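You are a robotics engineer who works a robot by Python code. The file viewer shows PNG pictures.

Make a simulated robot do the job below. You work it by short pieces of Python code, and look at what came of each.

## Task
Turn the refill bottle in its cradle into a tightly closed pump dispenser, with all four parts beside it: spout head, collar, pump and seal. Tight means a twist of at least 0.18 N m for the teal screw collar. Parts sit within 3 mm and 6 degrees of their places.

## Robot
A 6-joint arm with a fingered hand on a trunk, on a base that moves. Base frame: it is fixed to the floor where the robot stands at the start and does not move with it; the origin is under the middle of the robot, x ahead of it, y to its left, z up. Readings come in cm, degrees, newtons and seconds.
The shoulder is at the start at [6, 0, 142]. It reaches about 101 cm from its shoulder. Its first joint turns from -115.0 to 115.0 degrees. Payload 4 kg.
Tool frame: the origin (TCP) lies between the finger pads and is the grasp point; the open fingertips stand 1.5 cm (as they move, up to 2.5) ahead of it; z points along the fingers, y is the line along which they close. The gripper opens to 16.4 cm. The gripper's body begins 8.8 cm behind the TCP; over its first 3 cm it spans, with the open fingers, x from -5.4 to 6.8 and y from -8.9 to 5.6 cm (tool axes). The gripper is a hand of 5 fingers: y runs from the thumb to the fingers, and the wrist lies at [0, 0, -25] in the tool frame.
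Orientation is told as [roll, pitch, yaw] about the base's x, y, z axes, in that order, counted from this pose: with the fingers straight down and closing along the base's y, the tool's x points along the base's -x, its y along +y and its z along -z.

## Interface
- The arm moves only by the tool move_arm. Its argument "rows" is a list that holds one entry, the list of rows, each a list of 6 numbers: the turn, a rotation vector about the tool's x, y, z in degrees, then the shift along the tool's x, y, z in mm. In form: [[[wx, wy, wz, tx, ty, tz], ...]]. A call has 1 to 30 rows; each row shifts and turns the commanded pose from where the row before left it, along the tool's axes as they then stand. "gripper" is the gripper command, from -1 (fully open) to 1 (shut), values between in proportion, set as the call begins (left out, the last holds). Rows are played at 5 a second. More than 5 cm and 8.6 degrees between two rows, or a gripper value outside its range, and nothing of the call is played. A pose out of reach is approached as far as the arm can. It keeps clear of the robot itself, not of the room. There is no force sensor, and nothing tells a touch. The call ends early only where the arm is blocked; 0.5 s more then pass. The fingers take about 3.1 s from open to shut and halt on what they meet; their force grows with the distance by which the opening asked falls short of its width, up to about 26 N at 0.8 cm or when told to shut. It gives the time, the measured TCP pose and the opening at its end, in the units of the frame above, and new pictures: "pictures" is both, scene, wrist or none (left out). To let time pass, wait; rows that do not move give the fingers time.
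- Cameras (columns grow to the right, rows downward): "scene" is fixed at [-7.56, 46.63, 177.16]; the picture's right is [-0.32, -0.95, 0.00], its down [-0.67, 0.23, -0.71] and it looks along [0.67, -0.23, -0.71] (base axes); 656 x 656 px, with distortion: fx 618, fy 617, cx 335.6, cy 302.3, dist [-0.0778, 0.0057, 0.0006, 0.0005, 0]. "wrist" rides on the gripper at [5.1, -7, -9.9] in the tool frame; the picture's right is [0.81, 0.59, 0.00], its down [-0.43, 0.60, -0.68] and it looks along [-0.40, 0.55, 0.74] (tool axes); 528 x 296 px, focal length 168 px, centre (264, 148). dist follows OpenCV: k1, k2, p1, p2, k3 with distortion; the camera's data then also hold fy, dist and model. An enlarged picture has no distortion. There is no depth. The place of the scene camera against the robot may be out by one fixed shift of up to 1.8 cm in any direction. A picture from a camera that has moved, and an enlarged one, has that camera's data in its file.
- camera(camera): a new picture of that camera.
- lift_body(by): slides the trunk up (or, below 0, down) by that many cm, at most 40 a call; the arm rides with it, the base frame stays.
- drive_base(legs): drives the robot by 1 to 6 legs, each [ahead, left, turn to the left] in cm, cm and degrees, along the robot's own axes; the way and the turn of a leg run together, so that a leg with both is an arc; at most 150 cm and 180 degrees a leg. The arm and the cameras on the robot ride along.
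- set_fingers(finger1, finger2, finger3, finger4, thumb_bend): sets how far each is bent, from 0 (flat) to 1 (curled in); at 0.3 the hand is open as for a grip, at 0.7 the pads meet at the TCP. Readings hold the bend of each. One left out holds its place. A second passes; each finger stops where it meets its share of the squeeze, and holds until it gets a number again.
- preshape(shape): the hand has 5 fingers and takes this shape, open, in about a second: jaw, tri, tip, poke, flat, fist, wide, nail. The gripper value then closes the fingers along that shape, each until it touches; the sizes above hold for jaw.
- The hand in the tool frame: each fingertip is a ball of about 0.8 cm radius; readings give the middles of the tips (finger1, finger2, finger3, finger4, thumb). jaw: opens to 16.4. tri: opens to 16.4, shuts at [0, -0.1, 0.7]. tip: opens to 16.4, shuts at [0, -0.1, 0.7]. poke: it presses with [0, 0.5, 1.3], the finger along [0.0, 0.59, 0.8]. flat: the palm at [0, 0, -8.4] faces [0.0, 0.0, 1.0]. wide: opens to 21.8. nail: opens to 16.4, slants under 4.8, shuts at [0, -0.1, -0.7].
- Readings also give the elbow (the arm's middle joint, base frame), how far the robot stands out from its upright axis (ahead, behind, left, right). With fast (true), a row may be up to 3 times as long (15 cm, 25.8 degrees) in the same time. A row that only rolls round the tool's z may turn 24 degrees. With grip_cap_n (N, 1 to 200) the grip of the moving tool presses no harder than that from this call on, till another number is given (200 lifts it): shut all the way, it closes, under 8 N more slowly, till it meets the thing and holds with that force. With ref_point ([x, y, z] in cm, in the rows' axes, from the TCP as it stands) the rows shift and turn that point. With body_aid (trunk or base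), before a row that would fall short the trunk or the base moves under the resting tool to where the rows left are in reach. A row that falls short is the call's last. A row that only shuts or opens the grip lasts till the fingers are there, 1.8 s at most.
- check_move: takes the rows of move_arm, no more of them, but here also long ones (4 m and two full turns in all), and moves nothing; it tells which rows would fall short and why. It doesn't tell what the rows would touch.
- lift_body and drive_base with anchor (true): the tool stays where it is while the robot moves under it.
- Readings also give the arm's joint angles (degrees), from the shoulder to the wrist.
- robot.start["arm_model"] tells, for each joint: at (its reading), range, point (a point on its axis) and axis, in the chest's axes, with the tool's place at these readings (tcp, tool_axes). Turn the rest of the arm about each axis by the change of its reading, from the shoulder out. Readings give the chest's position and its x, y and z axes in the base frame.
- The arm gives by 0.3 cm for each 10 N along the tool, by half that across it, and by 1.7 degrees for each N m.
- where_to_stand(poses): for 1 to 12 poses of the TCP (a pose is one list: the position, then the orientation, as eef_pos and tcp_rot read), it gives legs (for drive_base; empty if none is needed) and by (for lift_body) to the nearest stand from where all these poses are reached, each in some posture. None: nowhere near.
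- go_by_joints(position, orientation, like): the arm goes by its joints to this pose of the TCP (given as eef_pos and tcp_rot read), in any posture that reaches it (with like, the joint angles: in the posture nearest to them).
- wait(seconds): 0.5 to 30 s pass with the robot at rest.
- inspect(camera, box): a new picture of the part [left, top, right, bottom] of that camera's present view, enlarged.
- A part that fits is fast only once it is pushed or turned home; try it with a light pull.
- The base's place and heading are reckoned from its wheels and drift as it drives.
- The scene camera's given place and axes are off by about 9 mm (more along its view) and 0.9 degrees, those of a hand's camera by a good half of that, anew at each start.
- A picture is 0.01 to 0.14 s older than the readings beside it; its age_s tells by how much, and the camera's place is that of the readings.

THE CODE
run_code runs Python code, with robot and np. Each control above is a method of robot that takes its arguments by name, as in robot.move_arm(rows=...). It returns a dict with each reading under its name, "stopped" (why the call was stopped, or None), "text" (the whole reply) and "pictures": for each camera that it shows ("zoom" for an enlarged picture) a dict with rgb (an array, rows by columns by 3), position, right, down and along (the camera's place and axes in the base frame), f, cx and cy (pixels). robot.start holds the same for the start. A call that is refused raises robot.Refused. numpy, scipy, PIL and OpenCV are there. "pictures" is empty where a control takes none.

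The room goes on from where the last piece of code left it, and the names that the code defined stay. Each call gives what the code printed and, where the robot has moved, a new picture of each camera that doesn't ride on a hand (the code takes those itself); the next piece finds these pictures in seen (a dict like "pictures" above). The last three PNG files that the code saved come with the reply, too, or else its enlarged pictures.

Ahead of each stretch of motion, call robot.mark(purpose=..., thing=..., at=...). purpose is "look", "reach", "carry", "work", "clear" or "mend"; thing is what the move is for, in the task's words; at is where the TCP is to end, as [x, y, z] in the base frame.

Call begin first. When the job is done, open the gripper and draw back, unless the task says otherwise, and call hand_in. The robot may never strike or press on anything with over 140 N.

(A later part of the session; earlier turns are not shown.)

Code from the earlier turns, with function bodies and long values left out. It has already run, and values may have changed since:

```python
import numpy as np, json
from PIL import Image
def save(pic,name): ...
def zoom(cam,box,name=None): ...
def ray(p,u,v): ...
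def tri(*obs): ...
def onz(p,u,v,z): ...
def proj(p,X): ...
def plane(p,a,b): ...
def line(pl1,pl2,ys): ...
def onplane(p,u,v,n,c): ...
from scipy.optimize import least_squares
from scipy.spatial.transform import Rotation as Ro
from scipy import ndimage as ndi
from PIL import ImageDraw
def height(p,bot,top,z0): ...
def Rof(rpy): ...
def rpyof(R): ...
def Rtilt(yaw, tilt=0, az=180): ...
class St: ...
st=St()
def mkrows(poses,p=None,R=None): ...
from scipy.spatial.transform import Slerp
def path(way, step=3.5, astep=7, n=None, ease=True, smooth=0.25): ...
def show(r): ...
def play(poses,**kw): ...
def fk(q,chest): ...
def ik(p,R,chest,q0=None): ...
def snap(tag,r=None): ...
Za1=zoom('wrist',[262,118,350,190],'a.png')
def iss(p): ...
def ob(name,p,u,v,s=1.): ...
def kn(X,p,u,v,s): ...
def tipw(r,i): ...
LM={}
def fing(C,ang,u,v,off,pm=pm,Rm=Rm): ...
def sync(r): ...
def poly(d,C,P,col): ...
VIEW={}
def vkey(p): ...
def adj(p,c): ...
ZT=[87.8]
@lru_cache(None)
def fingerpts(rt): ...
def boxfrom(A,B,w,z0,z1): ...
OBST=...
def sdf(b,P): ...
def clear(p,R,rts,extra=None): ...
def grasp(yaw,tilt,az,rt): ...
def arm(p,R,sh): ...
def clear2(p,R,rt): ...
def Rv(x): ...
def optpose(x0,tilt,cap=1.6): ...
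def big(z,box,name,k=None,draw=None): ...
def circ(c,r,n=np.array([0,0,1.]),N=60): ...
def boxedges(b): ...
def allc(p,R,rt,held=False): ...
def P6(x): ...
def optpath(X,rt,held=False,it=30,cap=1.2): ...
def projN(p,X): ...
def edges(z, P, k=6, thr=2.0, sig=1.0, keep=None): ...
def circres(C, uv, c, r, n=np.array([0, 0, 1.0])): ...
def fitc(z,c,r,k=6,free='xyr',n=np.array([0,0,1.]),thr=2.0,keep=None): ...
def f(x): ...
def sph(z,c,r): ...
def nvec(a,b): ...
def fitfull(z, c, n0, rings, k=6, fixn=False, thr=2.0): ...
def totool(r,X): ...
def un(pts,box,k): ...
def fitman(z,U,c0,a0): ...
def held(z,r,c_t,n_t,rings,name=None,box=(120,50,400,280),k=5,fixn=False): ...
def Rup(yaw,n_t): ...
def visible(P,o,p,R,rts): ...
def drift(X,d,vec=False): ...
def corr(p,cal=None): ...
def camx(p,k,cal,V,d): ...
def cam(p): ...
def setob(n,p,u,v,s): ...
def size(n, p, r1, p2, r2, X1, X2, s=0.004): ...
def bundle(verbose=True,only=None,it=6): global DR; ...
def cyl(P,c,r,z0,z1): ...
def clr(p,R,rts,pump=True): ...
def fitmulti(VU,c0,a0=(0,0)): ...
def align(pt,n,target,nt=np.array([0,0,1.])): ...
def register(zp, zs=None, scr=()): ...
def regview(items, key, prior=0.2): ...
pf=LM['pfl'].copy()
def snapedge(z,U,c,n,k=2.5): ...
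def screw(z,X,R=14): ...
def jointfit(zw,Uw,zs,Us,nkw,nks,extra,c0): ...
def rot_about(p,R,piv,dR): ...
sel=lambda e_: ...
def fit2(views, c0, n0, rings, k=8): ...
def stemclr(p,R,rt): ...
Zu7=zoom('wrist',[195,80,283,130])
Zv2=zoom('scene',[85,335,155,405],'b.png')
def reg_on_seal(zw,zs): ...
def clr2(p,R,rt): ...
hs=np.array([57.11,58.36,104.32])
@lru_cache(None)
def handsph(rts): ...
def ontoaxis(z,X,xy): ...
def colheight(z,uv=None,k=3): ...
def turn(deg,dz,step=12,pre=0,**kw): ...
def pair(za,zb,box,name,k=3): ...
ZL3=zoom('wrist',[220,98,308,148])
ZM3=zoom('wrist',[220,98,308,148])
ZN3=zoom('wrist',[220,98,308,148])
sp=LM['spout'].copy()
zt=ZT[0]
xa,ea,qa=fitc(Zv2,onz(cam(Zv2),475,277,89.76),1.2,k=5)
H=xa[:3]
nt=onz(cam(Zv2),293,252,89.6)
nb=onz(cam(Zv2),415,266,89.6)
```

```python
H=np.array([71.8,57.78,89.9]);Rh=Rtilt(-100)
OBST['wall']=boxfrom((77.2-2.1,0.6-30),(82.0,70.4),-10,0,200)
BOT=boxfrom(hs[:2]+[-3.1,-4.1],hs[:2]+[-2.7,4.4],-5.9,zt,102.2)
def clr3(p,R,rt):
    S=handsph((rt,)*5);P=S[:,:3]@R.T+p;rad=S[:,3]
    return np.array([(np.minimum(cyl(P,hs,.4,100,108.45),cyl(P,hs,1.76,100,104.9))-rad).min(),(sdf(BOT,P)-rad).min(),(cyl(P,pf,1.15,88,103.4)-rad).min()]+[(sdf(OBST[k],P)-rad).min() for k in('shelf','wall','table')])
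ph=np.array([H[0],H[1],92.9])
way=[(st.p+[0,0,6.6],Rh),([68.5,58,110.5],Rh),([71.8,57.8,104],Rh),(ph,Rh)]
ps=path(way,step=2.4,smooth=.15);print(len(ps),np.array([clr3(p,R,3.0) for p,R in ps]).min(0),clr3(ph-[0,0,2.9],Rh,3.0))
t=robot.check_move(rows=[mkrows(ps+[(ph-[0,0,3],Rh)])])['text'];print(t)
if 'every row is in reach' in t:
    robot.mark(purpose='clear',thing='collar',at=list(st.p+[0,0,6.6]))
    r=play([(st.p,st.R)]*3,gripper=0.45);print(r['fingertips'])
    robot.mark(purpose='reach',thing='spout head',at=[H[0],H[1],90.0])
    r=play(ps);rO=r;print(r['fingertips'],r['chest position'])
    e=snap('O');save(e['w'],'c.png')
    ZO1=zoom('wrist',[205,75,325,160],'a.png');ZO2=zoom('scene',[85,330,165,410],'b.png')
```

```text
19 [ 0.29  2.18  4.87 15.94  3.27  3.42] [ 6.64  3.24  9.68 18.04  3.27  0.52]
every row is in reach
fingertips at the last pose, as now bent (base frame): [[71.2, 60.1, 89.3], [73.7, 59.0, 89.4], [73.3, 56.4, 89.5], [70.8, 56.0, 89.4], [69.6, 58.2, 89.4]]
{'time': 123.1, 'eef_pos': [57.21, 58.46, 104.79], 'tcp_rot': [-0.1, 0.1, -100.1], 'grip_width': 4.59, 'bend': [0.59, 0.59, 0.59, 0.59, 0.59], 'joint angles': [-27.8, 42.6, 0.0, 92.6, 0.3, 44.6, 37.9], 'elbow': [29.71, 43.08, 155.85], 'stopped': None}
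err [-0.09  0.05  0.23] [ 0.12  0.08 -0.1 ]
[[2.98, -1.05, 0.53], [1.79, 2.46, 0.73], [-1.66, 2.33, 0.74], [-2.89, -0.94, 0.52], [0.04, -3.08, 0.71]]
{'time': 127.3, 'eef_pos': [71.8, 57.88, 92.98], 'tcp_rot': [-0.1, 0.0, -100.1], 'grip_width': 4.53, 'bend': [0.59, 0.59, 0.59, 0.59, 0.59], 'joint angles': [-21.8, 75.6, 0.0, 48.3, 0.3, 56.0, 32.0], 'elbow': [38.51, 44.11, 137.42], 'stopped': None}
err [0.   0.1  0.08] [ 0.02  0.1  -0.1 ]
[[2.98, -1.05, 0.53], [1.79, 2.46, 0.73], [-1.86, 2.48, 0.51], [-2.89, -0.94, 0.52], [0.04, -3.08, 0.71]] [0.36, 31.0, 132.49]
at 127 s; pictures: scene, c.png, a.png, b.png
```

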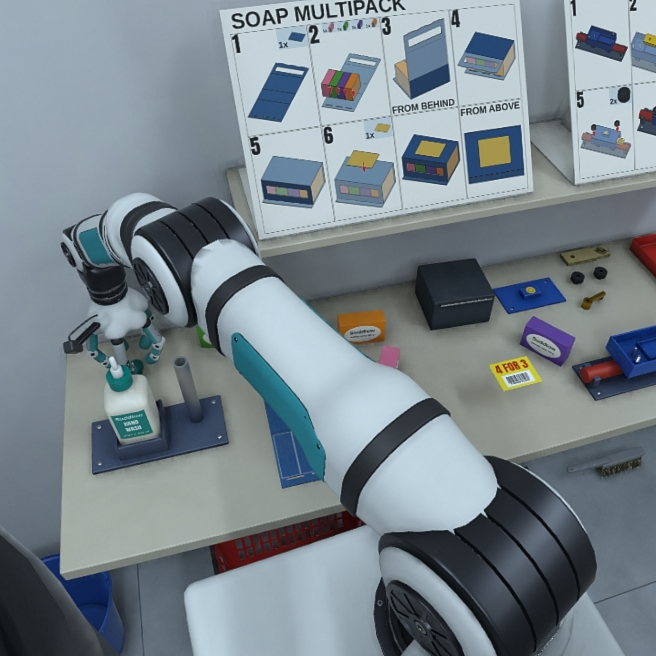

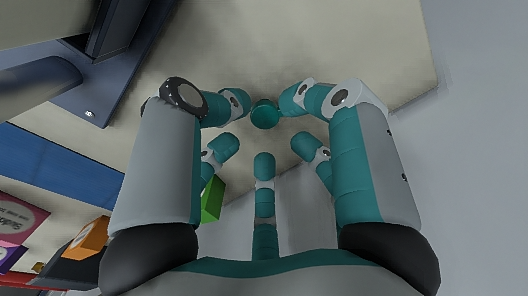

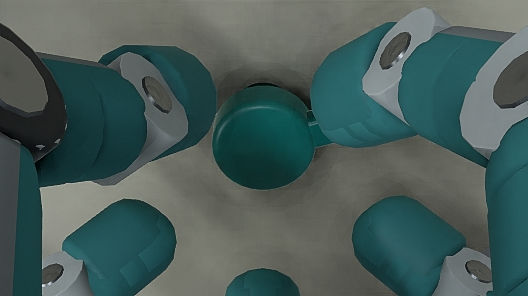

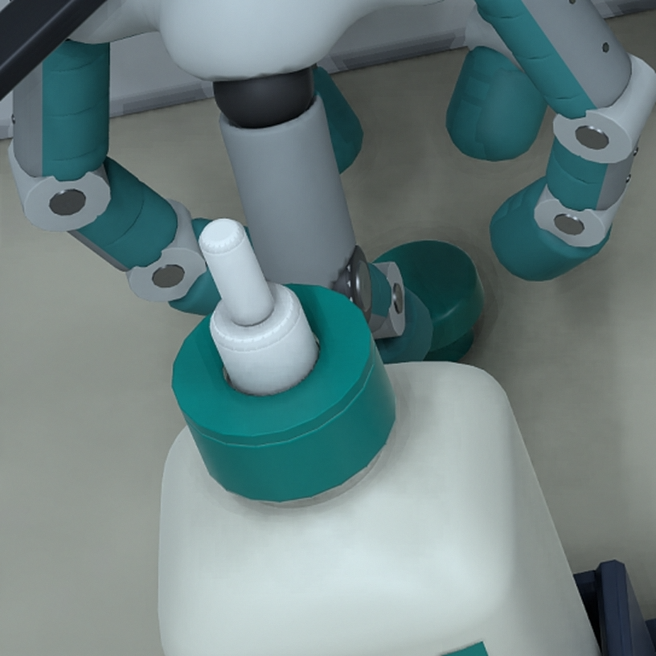

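```python
from scipy.spatial import ConvexHull
def revpts(c,prof,n=np.array([0,0,1.])): return np.vstack([circ(np.array(c)+h*n,r_,n,48) for r_,h in prof])
def hullres(C,uv,P):
    q=projN(C,P);eq=ConvexHull(q).equations;return (uv@eq[:,:2].T+eq[:,2]).max(1)
def headprof(R_,rc,T): return [(R_-rc+rc*np.sin(a),-rc+rc*np.cos(a)) for a in np.linspace(0,np.pi/2,5)]+[(R_,-T)]
def hullpath(C,P,N=90):
    q=projN(C,P);h=q[ConvexHull(q).vertices];h=np.vstack([h,h[:1]]);s=np.r_[0,np.cumsum(np.linalg.norm(np.diff(h,axis=0),axis=1))];t=np.linspace(0,s[-1],N)
    return np.c_[np.interp(t,s,h[:,0]),np.interp(t,s,h[:,1])]
def edges2(z,uv,k=4,thr=2.5):
    t=np.gradient(uv,axis=0);n=np.c_[t[:,1],-t[:,0]];n/=np.linalg.norm(n,axis=1)[:,None]+1e-9
    im=ndi.gaussian_filter(z['rgb'].astype(float),(1,1,0));s=np.arange(-k,k+.01,.25);out=[]
    for a,b in zip(uv,n):
        q=a+s[:,None]*b;v=np.stack([ndi.map_coordinates(im[...,c],[q[:,1],q[:,0]],order=1) for c in range(3)],1)
        g=ndi.gaussian_filter1d(np.linalg.norm(np.gradient(v,axis=0),axis=1)*4,2);j=g.argmax()
        if g[j]>thr and 1<j<len(s)-2: out.append(q[j])
    return np.array(out)
def drawhull(z,box,name,Ps,k=3):
    x0,y0,x1,y1=box;im=Image.fromarray(z['rgb']).crop(box).resize(((x1-x0)*k,(y1-y0)*k),Image.BICUBIC);d=ImageDraw.Draw(im)
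    for P,colr in Ps: d.line([tuple((q-[x0,y0]+.5)*k) for q in hullpath(cam(z),P)],fill=colr)
    im.save(name)
ZO3=zoom('wrist',[220,88,308,138])
def fithull(z,c,prof,k=8):
    C=cam(z);x=np.array(c[:2],float)
    for kk in (k,4,2.5):
        uv=edges2(z,hullpath(C,revpts(np.r_[x,c[2]],prof)),kk)
        s=least_squares(lambda y:hullres(C,uv,revpts(np.r_[y,c[2]],prof)),x,loss='cauchy',f_scale=.7);x=s.x
    return np.r_[x,c[2]],uv
pr=headprof(1.4,.3,1.0);zH=zt+2.0
c1,u1=fithull(Zv2,np.r_[H[:2],zH],pr);c2,u2=fithull(ZO3,np.r_[H[:2],zH],pr,k=12);print(c1,c2)
def f(y): 
    pr=headprof(*y[3:6]);return np.r_[hullres(cam(Zv2),u1,revpts(y[:3],pr)),hullres(cam(ZO3),u2,revpts(y[:3]+[y[6],y[7],0],pr)),y[6:]/.05]
s=least_squares(f,np.r_[c1,1.4,.3,1.0,0,0],loss='cauchy',f_scale=.7);print(s.x,np.median(np.abs(s.fun)));HP=headprof(*s.x[3:6]);Hs=s.x[:3];Hw=Hs+[s.x[6],s.x[7],0]
drawhull(ZO3,(160,40,380,260),'a.png',[(revpts(Hw,HP),'yellow'),(circ(np.r_[Hw[:2],zt],.9),'red')]);drawhull(Zv2,(380,200,580,400),'b.png',[(revpts(Hs,HP),'yellow'),(circ(np.r_[Hs[:2],zt],.9),'red')],4)
stem=onz(cam(ZO2),222,233,108.45);axis=stem[:2];print('stem',stem,colheight(ZO2))
xq,_,qq=fitc(ZO2,np.r_[axis,104.85],1.76,k=5,free='xy');print(xq,qq,ontoaxis(ZO2,xq[:3],axis))
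big(ZO2,(160,200,420,520),'c.png',k=3,draw=[(circ(stem,.25),'red'),(circ(xq[:3],1.76),'yellow'),(circ(np.r_[axis,106.27],.4),'red')])
```

```text
[71.72 57.77 89.96] [71.8  57.71 89.96]
[71.67 57.77 90.09  1.38  0.38  1.09  0.09 -0.02] 0.4307657227789434
stem [ 56.94  58.24 108.45] (array([ 56.93,  58.29, 104.92]), (70, 0.34))
[ 57.    58.31 104.85   1.76] (75, 0.36) [ 56.93  58.29 104.92]
at 127 s; pictures: a.png, b.png, c.png
```

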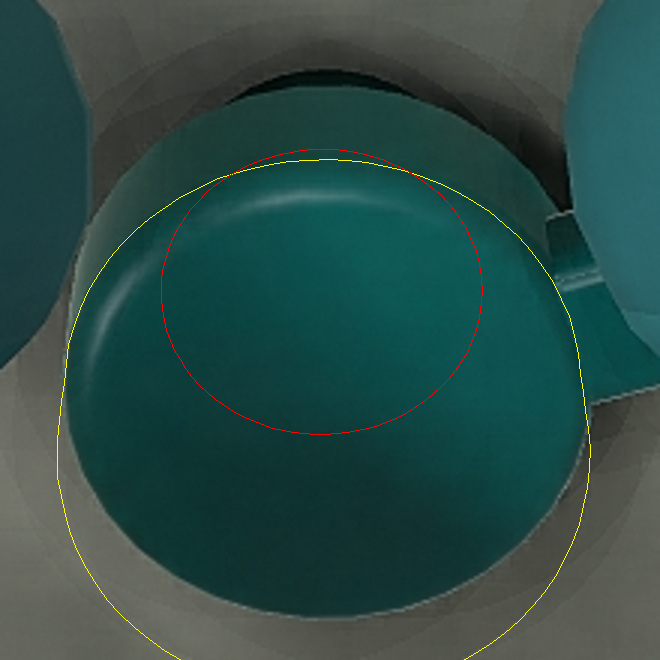

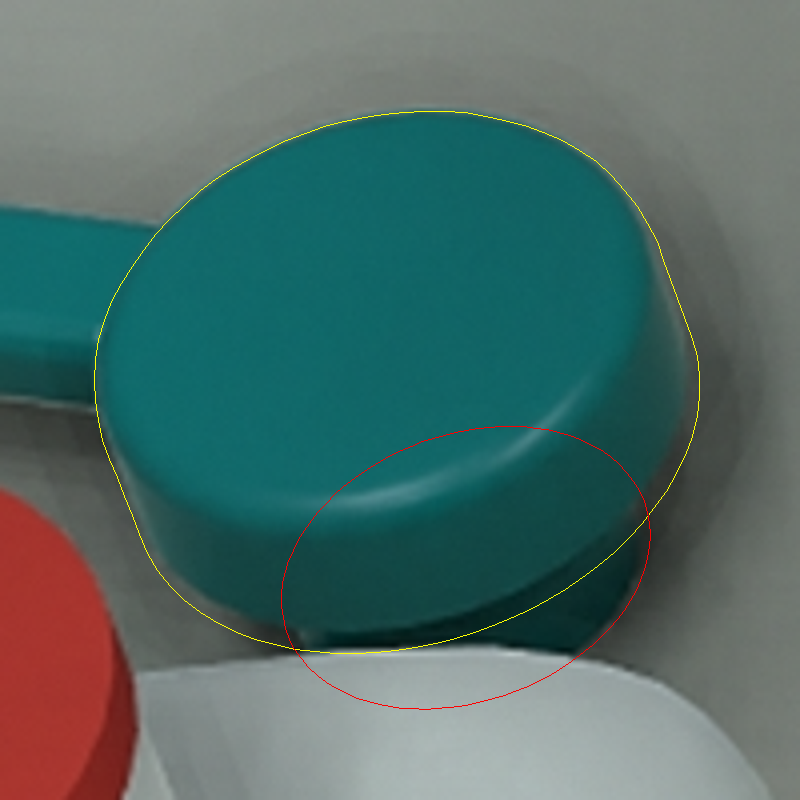

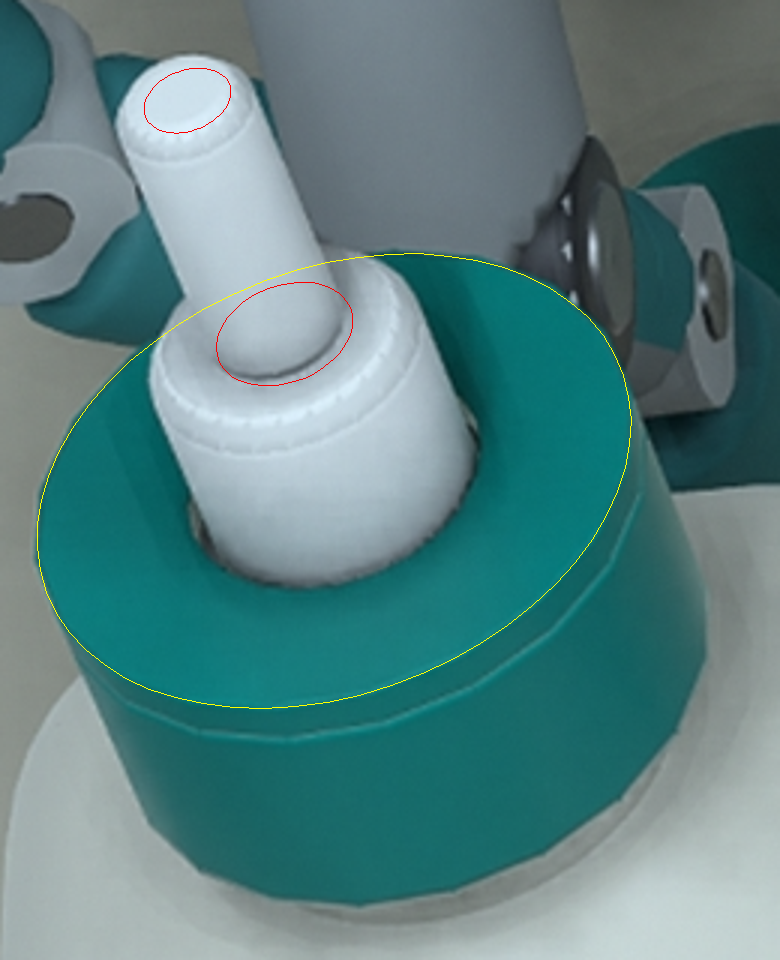

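```python
b1=(160,40,380,260);b2=(380,200,580,400)
u2=un([(330,86),(250,95),(180,125),(120,180),(80,255),(66,340),(66,420),(90,495),(150,565),(240,608),(320,617),(400,608),(480,570),(545,505),(585,430),(420,98),(490,135),(540,195)],b1,3)
u2s=un([(235,98),(280,76),(330,69),(390,78),(430,97)],b1,3)
u1=un([(430,110),(340,122),(250,160),(170,220),(110,310),(97,380),(110,460),(150,550),(200,600),(280,628),(350,632),(450,613),(550,570),(630,505),(680,430),(685,350),(655,250),(600,165),(520,122)],b2,4)
def f(y): 
    pr=headprof(*y[3:6]);o=np.array([y[6],y[7],0]);return np.r_[hullres(cam(Zv2),u1,revpts(y[:3],pr)),hullres(cam(ZO3),u2,revpts(y[:3]+o,pr)),circres(cam(ZO3),u2s,np.r_[(y[:3]+o)[:2],y[9]],y[8]),y[6:8]/.1,(y[9]-zt)/.1]
s=least_squares(f,np.r_[71.6,57.8,89.7,1.4,.3,1.0,0,0,.85,zt],loss='soft_l1');print(s.x,np.abs(s.fun).mean());HP=headprof(*s.x[3:6]);Hs=s.x[:3];Hw=Hs+[s.x[6],s.x[7],0];RSK=s.x[8];HH=s.x[2]-s.x[9]
drawhull(ZO3,b1,'a.png',[(revpts(Hw,HP),'yellow'),(circ(np.r_[Hw[:2],s.x[9]],RSK),'red')]);drawhull(Zv2,b2,'b.png',[(revpts(Hs,HP),'yellow'),(circ(np.r_[Hs[:2],s.x[9]],RSK),'red')],4)
print(totool(rO,Hw),HH)
a=onz(cam(Zv2),*un([(95,150)],(260,200),3)[0],Hs[2]-.15);print(a,np.degrees(np.arctan2(*(a-Hs)[1::-1])))
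```

```text
[71.89 57.81 89.79  1.36  0.24  0.91 -0.37  0.21  1.   87.97] 0.7348814794923787
[ 0.09 -0.29  3.19] 1.827987458979976
[73.89 61.14 89.64] 59.08220442088826
at 127 s; pictures: a.png, b.png
```

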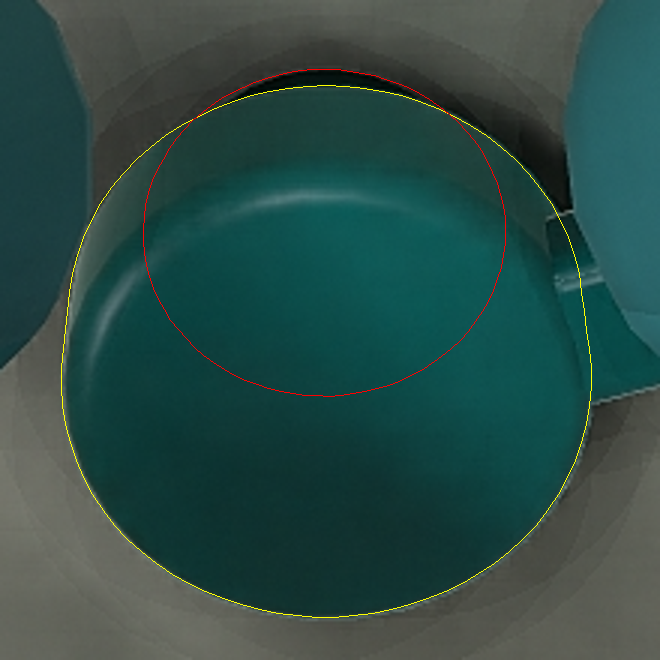

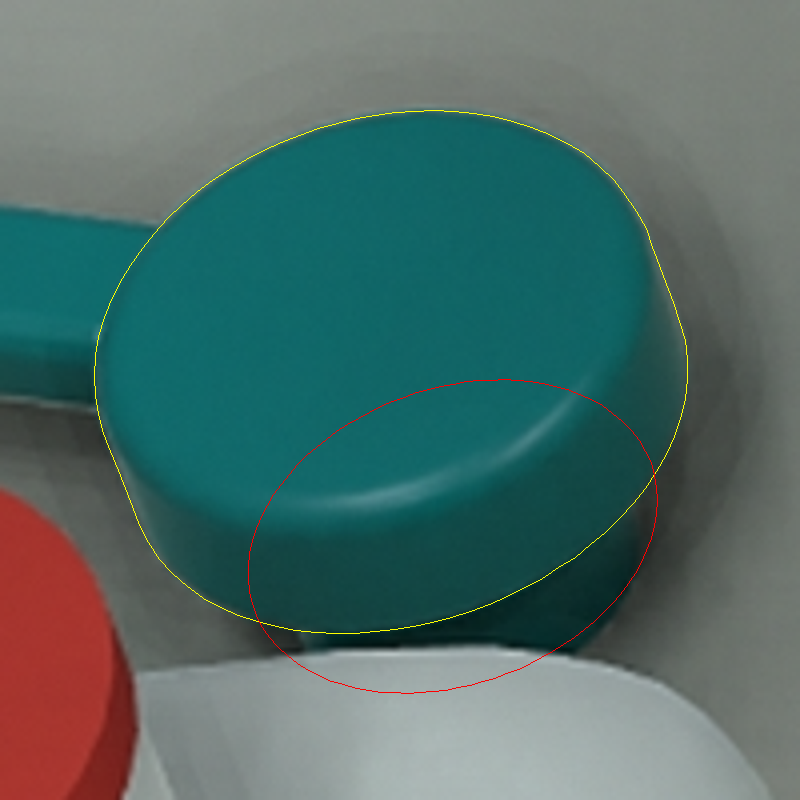

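```python
Rh=Rtilt(-102);pg=np.r_[(st.p+st.R@np.array([.05,-.06,0]))[:2],89.76]
r=play(path([(pg+[0,0,1.2],Rh),(pg,Rh)],n=5,smooth=.1))
r=play([(st.p,st.R)]*3,gripper=1,grip_cap_n=16);rP=r;print(r['fingertips'])
ZP1=zoom('wrist',[220,110,308,160],'a.png');ZP2=zoom('scene',[90,325,170,405],'b.png')
```

```text
{'time': 128.7, 'eef_pos': [71.72, 57.99, 89.84], 'tcp_rot': [-0.3, -0.1, -102.1], 'grip_width': 4.53, 'bend': [0.59, 0.59, 0.59, 0.59, 0.59], 'joint angles': [-22.1, 80.2, 0.0, 44.0, 0.2, 55.9, 34.6], 'elbow': [38.74, 44.25, 134.47], 'stopped': None}
err [-0.03  0.15  0.08] [-0.04  0.31 -0.1 ]
{'time': 130.6, 'eef_pos': [71.72, 58.05, 89.92], 'tcp_rot': [-0.3, -0.1, -102.1], 'grip_width': 2.21, 'bend': [0.66, 0.65, 0.64, 0.65, 0.65], 'joint angles': [-22.0, 80.1, 0.0, 44.3, 0.2, 55.7, 34.5], 'elbow': [38.78, 44.1, 134.98], 'stopped': None}
err [-0.03  0.21  0.16] [-0.04  0.31 -0.1 ]
[[1.6, -0.53, 0.57], [1.13, 1.44, 0.63], [-1.06, 1.61, 0.65], [-1.88, -0.63, 0.57], [0.06, -1.7, 0.63]]
at 131 s; pictures: scene, a.png, b.png
```

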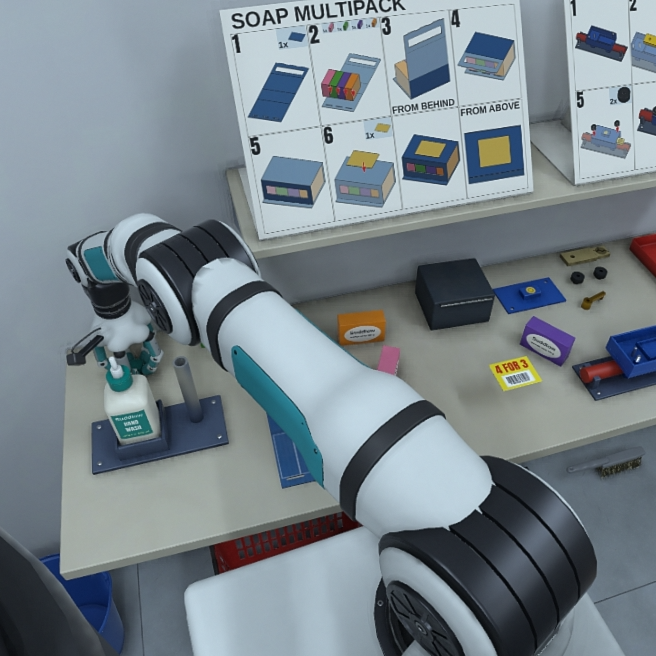

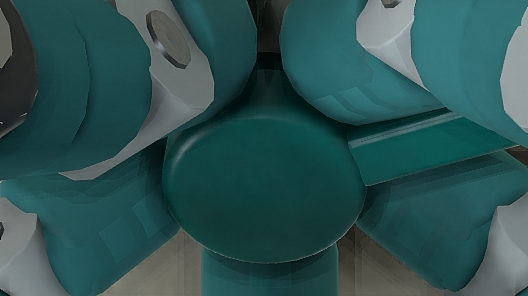

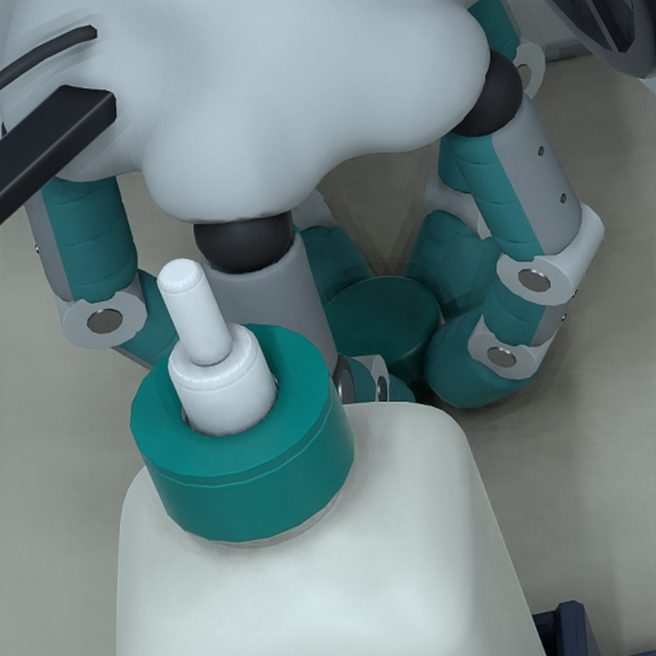

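```python
robot.mark(purpose='carry',thing='spout head',at=[56.95,58.25,109.0])
Rf=Rtilt(-115);pa=np.array([57.0,58.2,111.3])
way=[([71.6,57.85,104],Rh),([67.5,58,111.5],Rtilt(-108)),(pa+[1.2,0,.9],Rf),(pa,Rf)]
ps=path(way,step=2.3,smooth=.15);print(len(ps),np.array([clr3(p,R,1.8) for p,R in ps]).min(0))
r=play(ps);rQ=r;print(r['fingertips'])
ZQ1=zoom('wrist',[220,95,308,160],'a.png');ZQ2=zoom('scene',[75,315,155,395],'b.png');ZQ3=zoom('wrist',[220,65,308,115],'c.png');ZQ4=zoom('wrist',[220,110,308,160])
```

```text
19 [ 1.66  3.62  8.72 15.81  3.71  1.53]
{'time': 134.8, 'eef_pos': [57.06, 58.35, 111.45], 'tcp_rot': [0.0, -0.3, -115.1], 'grip_width': 2.13, 'bend': [0.66, 0.65, 0.64, 0.65, 0.65], 'joint angles': [-28.0, 36.0, 0.0, 92.5, -0.1, 51.6, 53.6], 'elbow': [26.7, 41.85, 158.75], 'stopped': None}
err [0.06 0.15 0.15] [-0.27  0.13 -0.1 ]
[[1.73, -0.44, 0.61], [1.1, 1.55, 0.68], [-1.06, 1.61, 0.65], [-1.88, -0.63, 0.57], [0.06, -1.7, 0.63]]
at 135 s; pictures: scene, a.png, b.png, c.png
```

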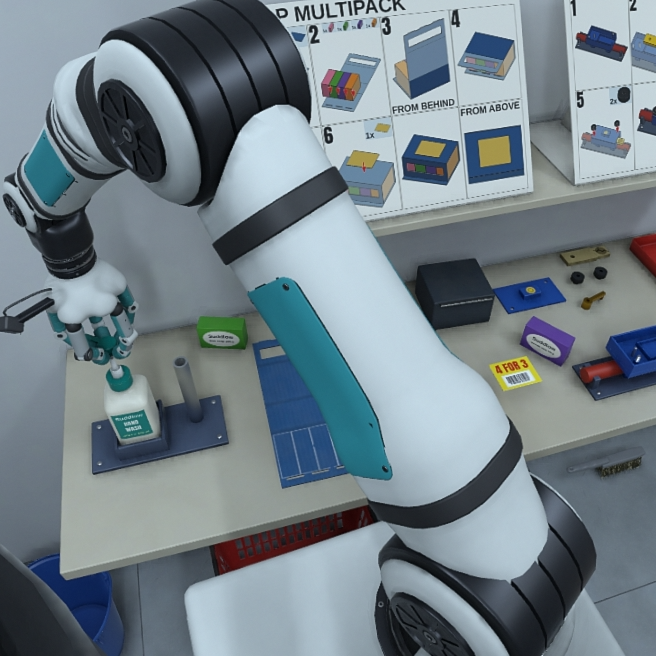

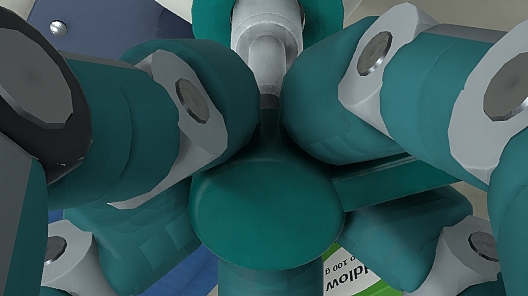

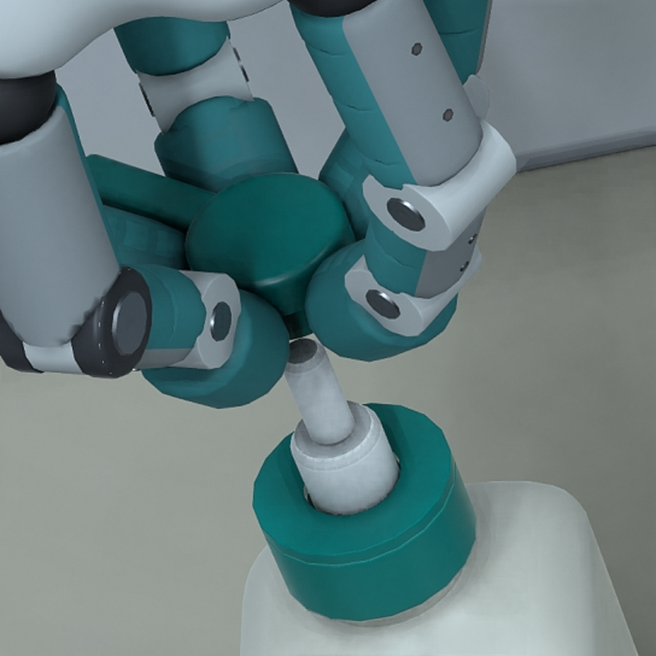

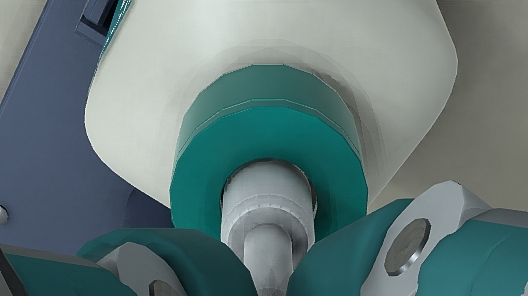

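```python
stem=onz(cam(ZQ2),301,351,108.45);print(stem)
xq,_,qq=fitc(ZQ2,[56.98,58.3,104.88],1.76,k=4,free='xy');print(xq,qq)
xw,ew,qw=fitc(ZQ3,onz(cam(ZQ3),268,203,104.88),1.76,k=3,free='xy');print(xw,qw)
big(ZQ3,(150,50,390,296),'c.png',k=3,draw=[(circ(xw[:3],1.76),'yellow'),(circ(xw[:3],.86),'yellow'),(circ(xw[:3]+[0,0,1.39],.4),'red'),(circ(xw[:3]-[0,0,2],1.76),'yellow')])
b1=(140,30,400,290);b2=(170,150,380,380)
big(ZQ4,b1,'a.png',k=3);big(ZQ2,b2,'b.png',k=4)
```

```text
[ 57.    58.27 108.45]
[ 56.97  58.3  104.88   1.76] (73, 0.33)
[ 56.8   58.68 104.88   1.76] (55, 0.4)
at 135 s; pictures: c.png, a.png, b.png
```

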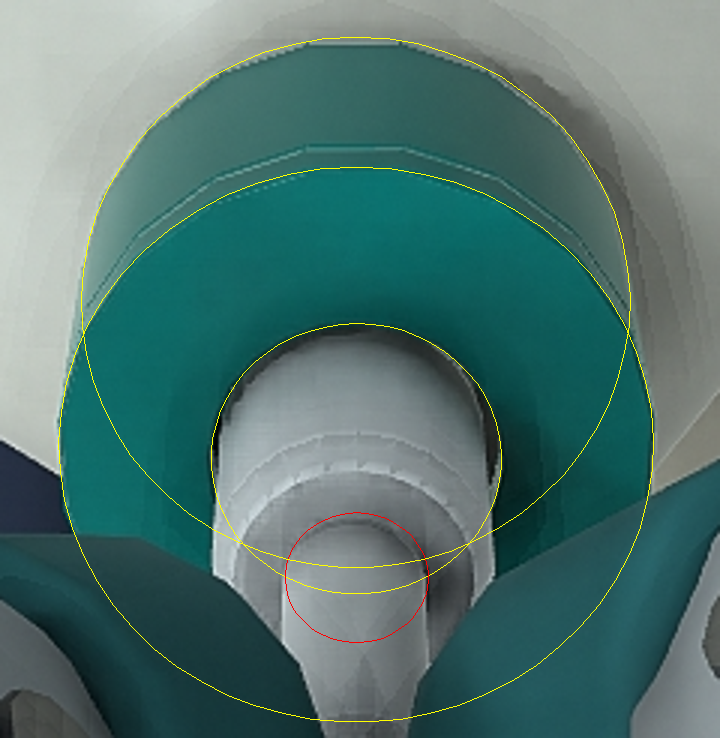

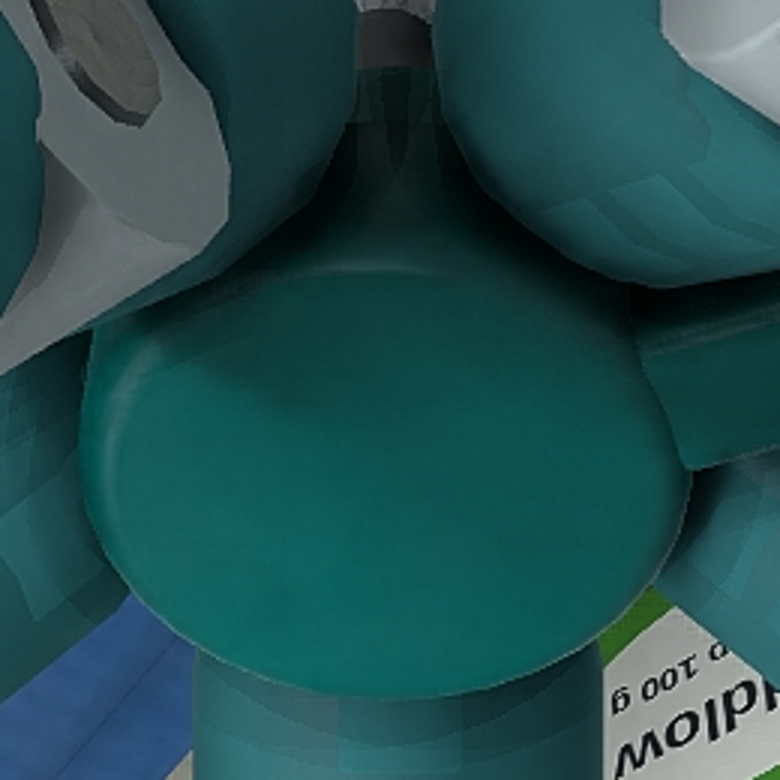

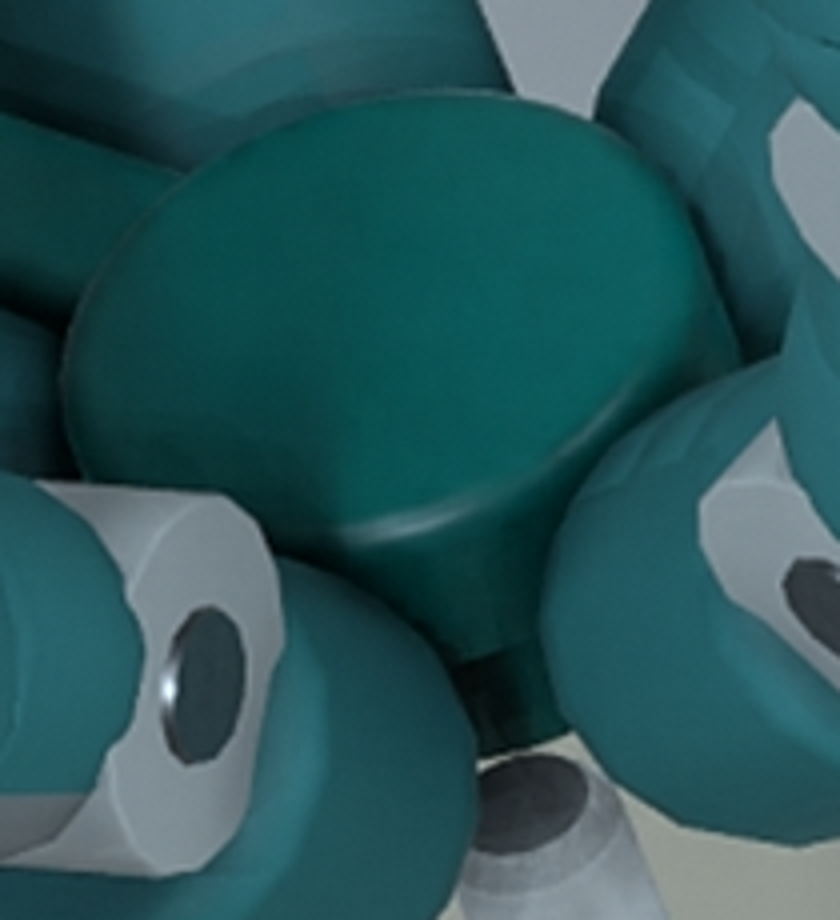

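```python
uw=un([(90,335),(80,420),(85,500),(115,570),(170,630),(240,673),(320,694),(400,698),(480,689),(560,662),(620,622),(665,560),(688,490),(355,124),(400,122),(435,124)],b1,3)
uws=un([(362,68),(400,66),(432,68)],b1,3)
us=un([(440,90),(350,100),(260,132),(185,177),(115,250),(72,330),(62,390),(80,470),(520,97),(590,125),(650,170),(695,235),(735,345),(455,664),(495,654),(535,639)],b2,4)
uss=un([(480,758),(525,747),(570,730)],b2,4)
CT=np.array([56.98,58.29,104.88]);stem=np.array([56.99,58.27,108.45])
b3=(150,50,390,296)
ucol=un([(60,430),(72,360),(110,283),(190,213),(290,174),(355,169),(420,174),(520,212),(600,283),(640,360),(652,430)],b3,3)
ucb=un([(310,44),(400,44),(225,73),(480,72),(152,128),(555,122)],b3,3)
ust=un([(287,570),(305,536),(355,518),(405,536),(426,570)],b3,3)
ustop=un([(362,13),(392,8),(425,17)],b1,3)
def f(y):
    c=y[:3];n=nvec(*y[3:5]);pr=headprof(*y[5:8]);v=y[10:];Cw=lambda z:adj(corr(z),v);Cs=cam(ZQ2)
    return np.r_[hullres(Cw(ZQ4),uw,revpts(c,pr,n)),hullres(Cs,us,revpts(c,pr,n)),circres(Cw(ZQ4),uws,c-y[9]*n,y[8],n),circres(Cs,uss,c-y[9]*n,y[8],n),
      circres(Cw(ZQ3),ucol,CT,1.76),circres(Cw(ZQ3),ucb,CT-[0,0,2],1.76),circres(Cw(ZQ3),ust,np.r_[stem[:2],106.29],.4),circres(Cw(ZQ4),ustop,stem,.25)/2,
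      (y[5:10]-[1.36,.24,.92,.9,1.9])/[.03,.06,.05,.1,.1],y[3:5]/3,v/[.15,.15,.15,.3,.3,.3]]
s=least_squares(f,np.r_[57,58.3,111.3,0,0,1.36,.24,.92,.9,1.9,np.zeros(6)],loss='soft_l1');y=s.x;print(y);print(np.sqrt(np.diag(np.linalg.inv(s.jac.T@s.jac))));print(s.fun)
VIEW[vkey(ZQ4)]=y[10:];hc=y[:3];hn=nvec(*y[3:5]);HH=y[9];HP=headprof(*y[5:8]);print('socket mouth - stem top',hc-HH*hn-stem)
drawhull(ZQ4,b1,'a.png',[(revpts(hc,HP,hn),'yellow'),(circ(hc-HH*hn,y[8],hn),'red')]);drawhull(ZQ2,b2,'b.png',[(revpts(hc,HP,hn),'yellow'),(circ(hc-HH*hn,y[8],hn),'red')],4)
```

```text
[ 57.05  58.08 111.69  -1.77  -0.79   1.34   0.23   0.92   0.93   2.     0.09   0.    -0.     0.18  -0.4    0.05]
[0.02 0.01 0.03 0.99 0.81 0.01 0.05 0.03 0.05 0.07 0.15 0.13 0.15 0.04 0.05 0.03]
[ 0.99 -0.28 -0.36 -0.08  0.48  0.75 -0.47 -1.37 -0.72  0.55  1.36  0.04 -0.06 -0.6  -0.08  0.27  0.25  0.58  0.29  0.11 -0.46 -0.46 -0.02  0.1   0.36 -0.72
 -1.02 -0.04 -0.08 -0.19  0.23  0.4   0.3   0.2  -0.25 -0.18 -0.05 -0.19  0.11 -0.54 -1.45 -0.71 -0.28  0.41 -0.05 -0.47 -0.79 -0.49  0.04  0.55  0.62  0.69
  1.36  0.44 -0.01  0.21 -0.47 -0.03  0.16  0.11 -0.74 -0.66 -1.19 -0.63 -0.12  0.06  0.35  0.96 -0.59 -0.26  0.62  0.   -0.02  0.59 -1.34  0.15]
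socket mouth - stem top [ 0.13 -0.16  1.25]
at 135 s; pictures: a.png, b.png
```

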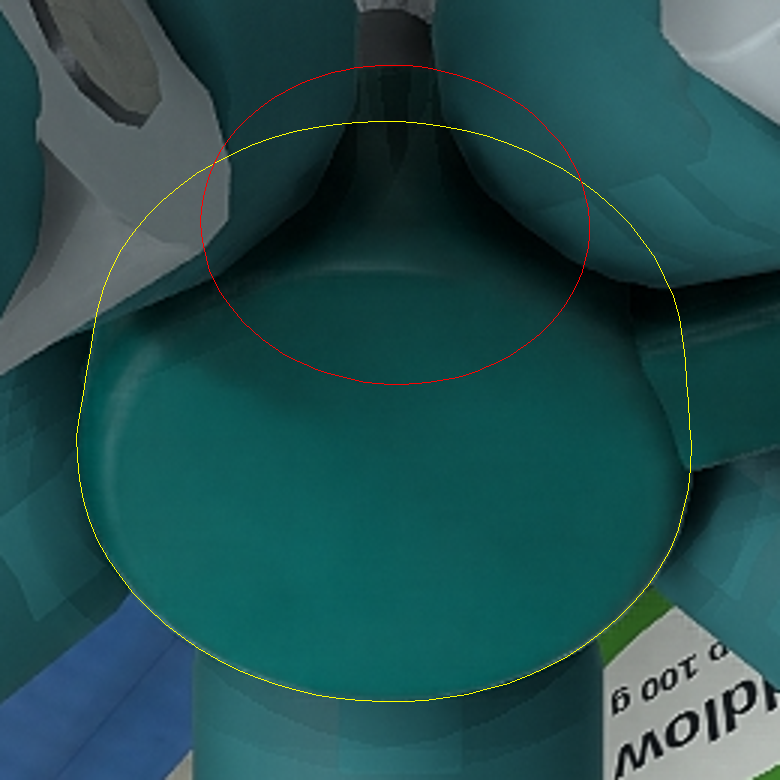

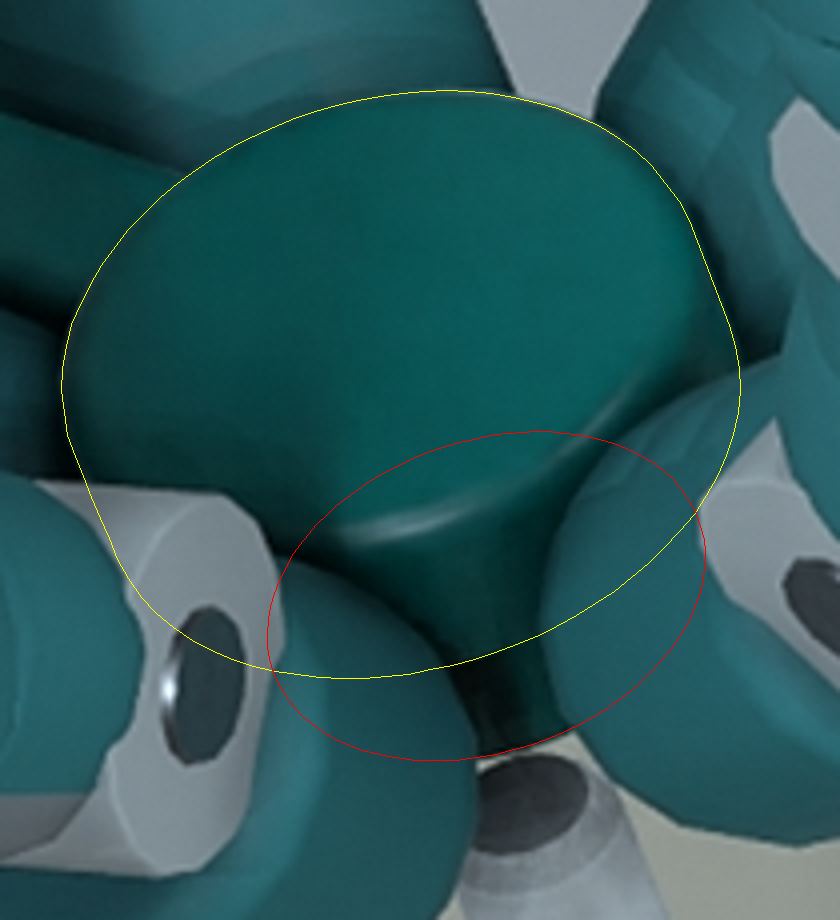

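```python
hn2=nvec(-1.0,-.5);mouth=hc-HH*nvec(-1.3,-.6)
p1,R1=align(mouth,hn2,stem+[0,0,0]);print(p1-st.p)
Rm_=Slerp([0,1],Ro.from_matrix([st.R,R1]))(.7).as_matrix()
r=play([(p1+[0,0,.95],Rm_),(p1+[0,0,.6],R1),(p1+[0,0,.3],R1),(p1+[0,0,.08],R1),(p1+[0,0,-.15],R1),(p1+[0,0,-.38],R1),(p1+[0,0,-.6],R1)]);rR=r;print(r['fingertips'])
ZR1=zoom('wrist',[220,80,308,160],'a.png');ZR2=zoom('scene',[75,315,155,395])
exp=stem+[0,0,HH-.6]
drawhull(ZR2,(170,200,490,560),'b.png',[(revpts(exp,HP),'yellow'),(circ(CT,1.76),'red')],3)
```

```text
[-0.08  0.18 -1.24]
{'time': 136.5, 'eef_pos': [56.73, 58.45, 109.47], 'tcp_rot': [-0.5, -0.9, -115.1], 'grip_width': 2.14, 'bend': [0.66, 0.65, 0.64, 0.65, 0.65], 'joint angles': [-28.2, 38.0, 0.0, 92.3, -0.1, 50.7, 53.7], 'elbow': [27.58, 42.75, 158.02], 'stopped': None}
err [-0.19  0.07  0.01] [-0.1  -0.17 -0.1 ]
[[1.73, -0.44, 0.61], [1.1, 1.55, 0.68], [-1.06, 1.61, 0.65], [-1.81, -0.44, 0.54], [0.06, -1.7, 0.63]]
at 137 s; pictures: scene, a.png, b.png
```

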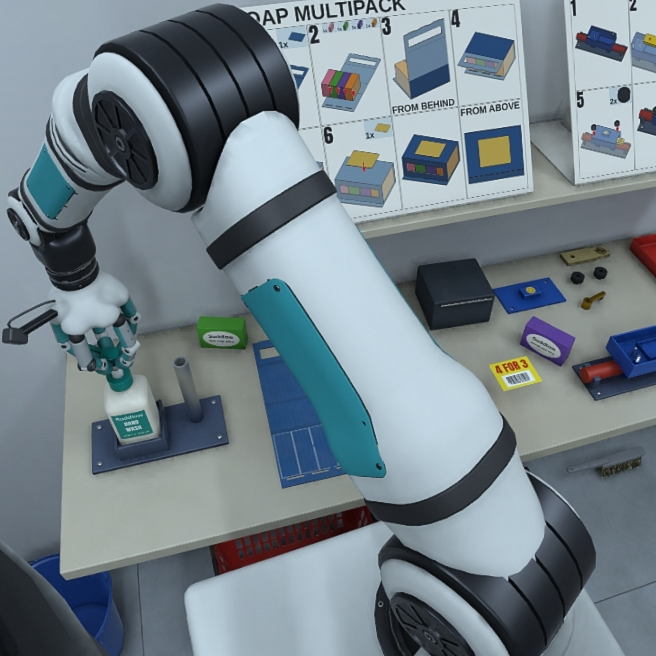

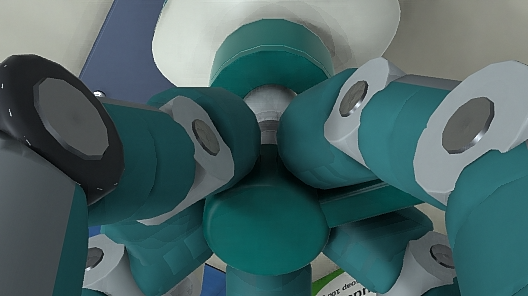

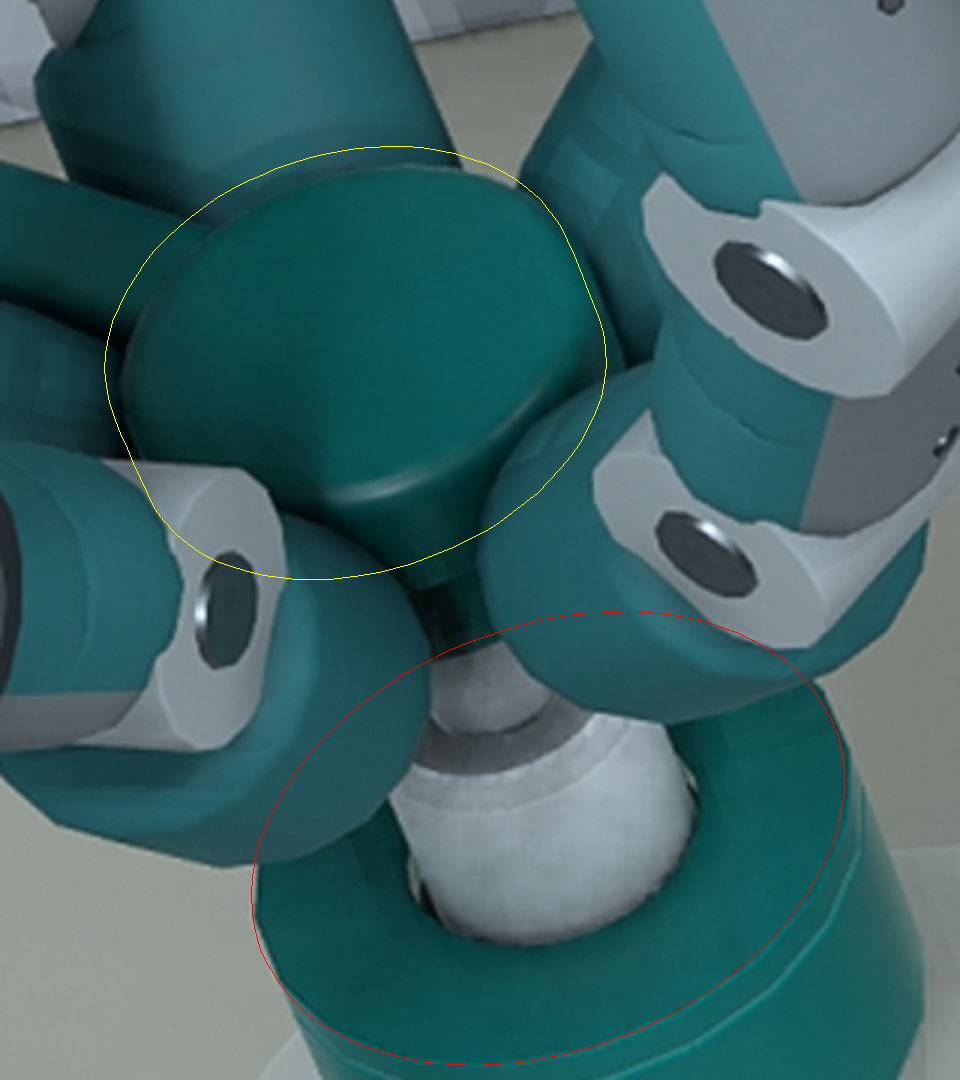

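```python
robot.mark(purpose='work',thing='spout head',at=list(st.p-[0,0,1.0]))
p0=st.p+[.06,0,0]
r=play([(p0-[0,0,d],st.R) for d in (.2,.42,.64,.85,1.0)]);rS=r;print(r['fingertips'])
ZS1=zoom('wrist',[220,95,308,160],'a.png');ZS2=zoom('scene',[75,315,155,395])
def headz(z,z0=109.0):
    best=None
    for zz in np.arange(z0-.6,z0+.7,.15):
        c,uv=fithull(z,np.r_[stem[:2],zz],HP,k=4);res=hullres(cam(z),uv,revpts(c,HP));n_=(np.abs(res)<.8).sum()
        if best is None or n_>best[1]: best=(c,n_)
    return ontoaxis(z,best[0],stem[:2]),best[1],best[0]
hz=headz(ZS2);print(hz, headz(ZR2,109.7))
drawhull(ZS2,(170,200,490,560),'b.png',[(revpts(hz[2],HP),'yellow'),(circ(CT,1.76),'red')],3)
```

```text
{'time': 137.8, 'eef_pos': [56.93, 58.49, 109.26], 'tcp_rot': [-0.5, -0.8, -115.1], 'grip_width': 2.2, 'bend': [0.66, 0.65, 0.65, 0.65, 0.65], 'joint angles': [-28.1, 38.7, 0.0, 91.8, 0.0, 50.4, 53.6], 'elbow': [27.89, 42.72, 157.49], 'stopped': None}
err [-0.05  0.11  0.8 ] [-0.01 -0.21 -0.1 ]
[[1.73, -0.44, 0.61], [1.1, 1.55, 0.68], [-1.06, 1.61, 0.65], [-1.81, -0.44, 0.54], [0.06, -1.7, 0.63]]
(array([ 56.99,  58.28, 109.65]), np.int64(38), array([ 57.03,  58.29, 109.6 ])) (array([ 57.  ,  58.23, 109.62]), np.int64(35), array([ 56.92,  58.21, 109.7 ]))
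at 138 s; pictures: scene, a.png, b.png
```

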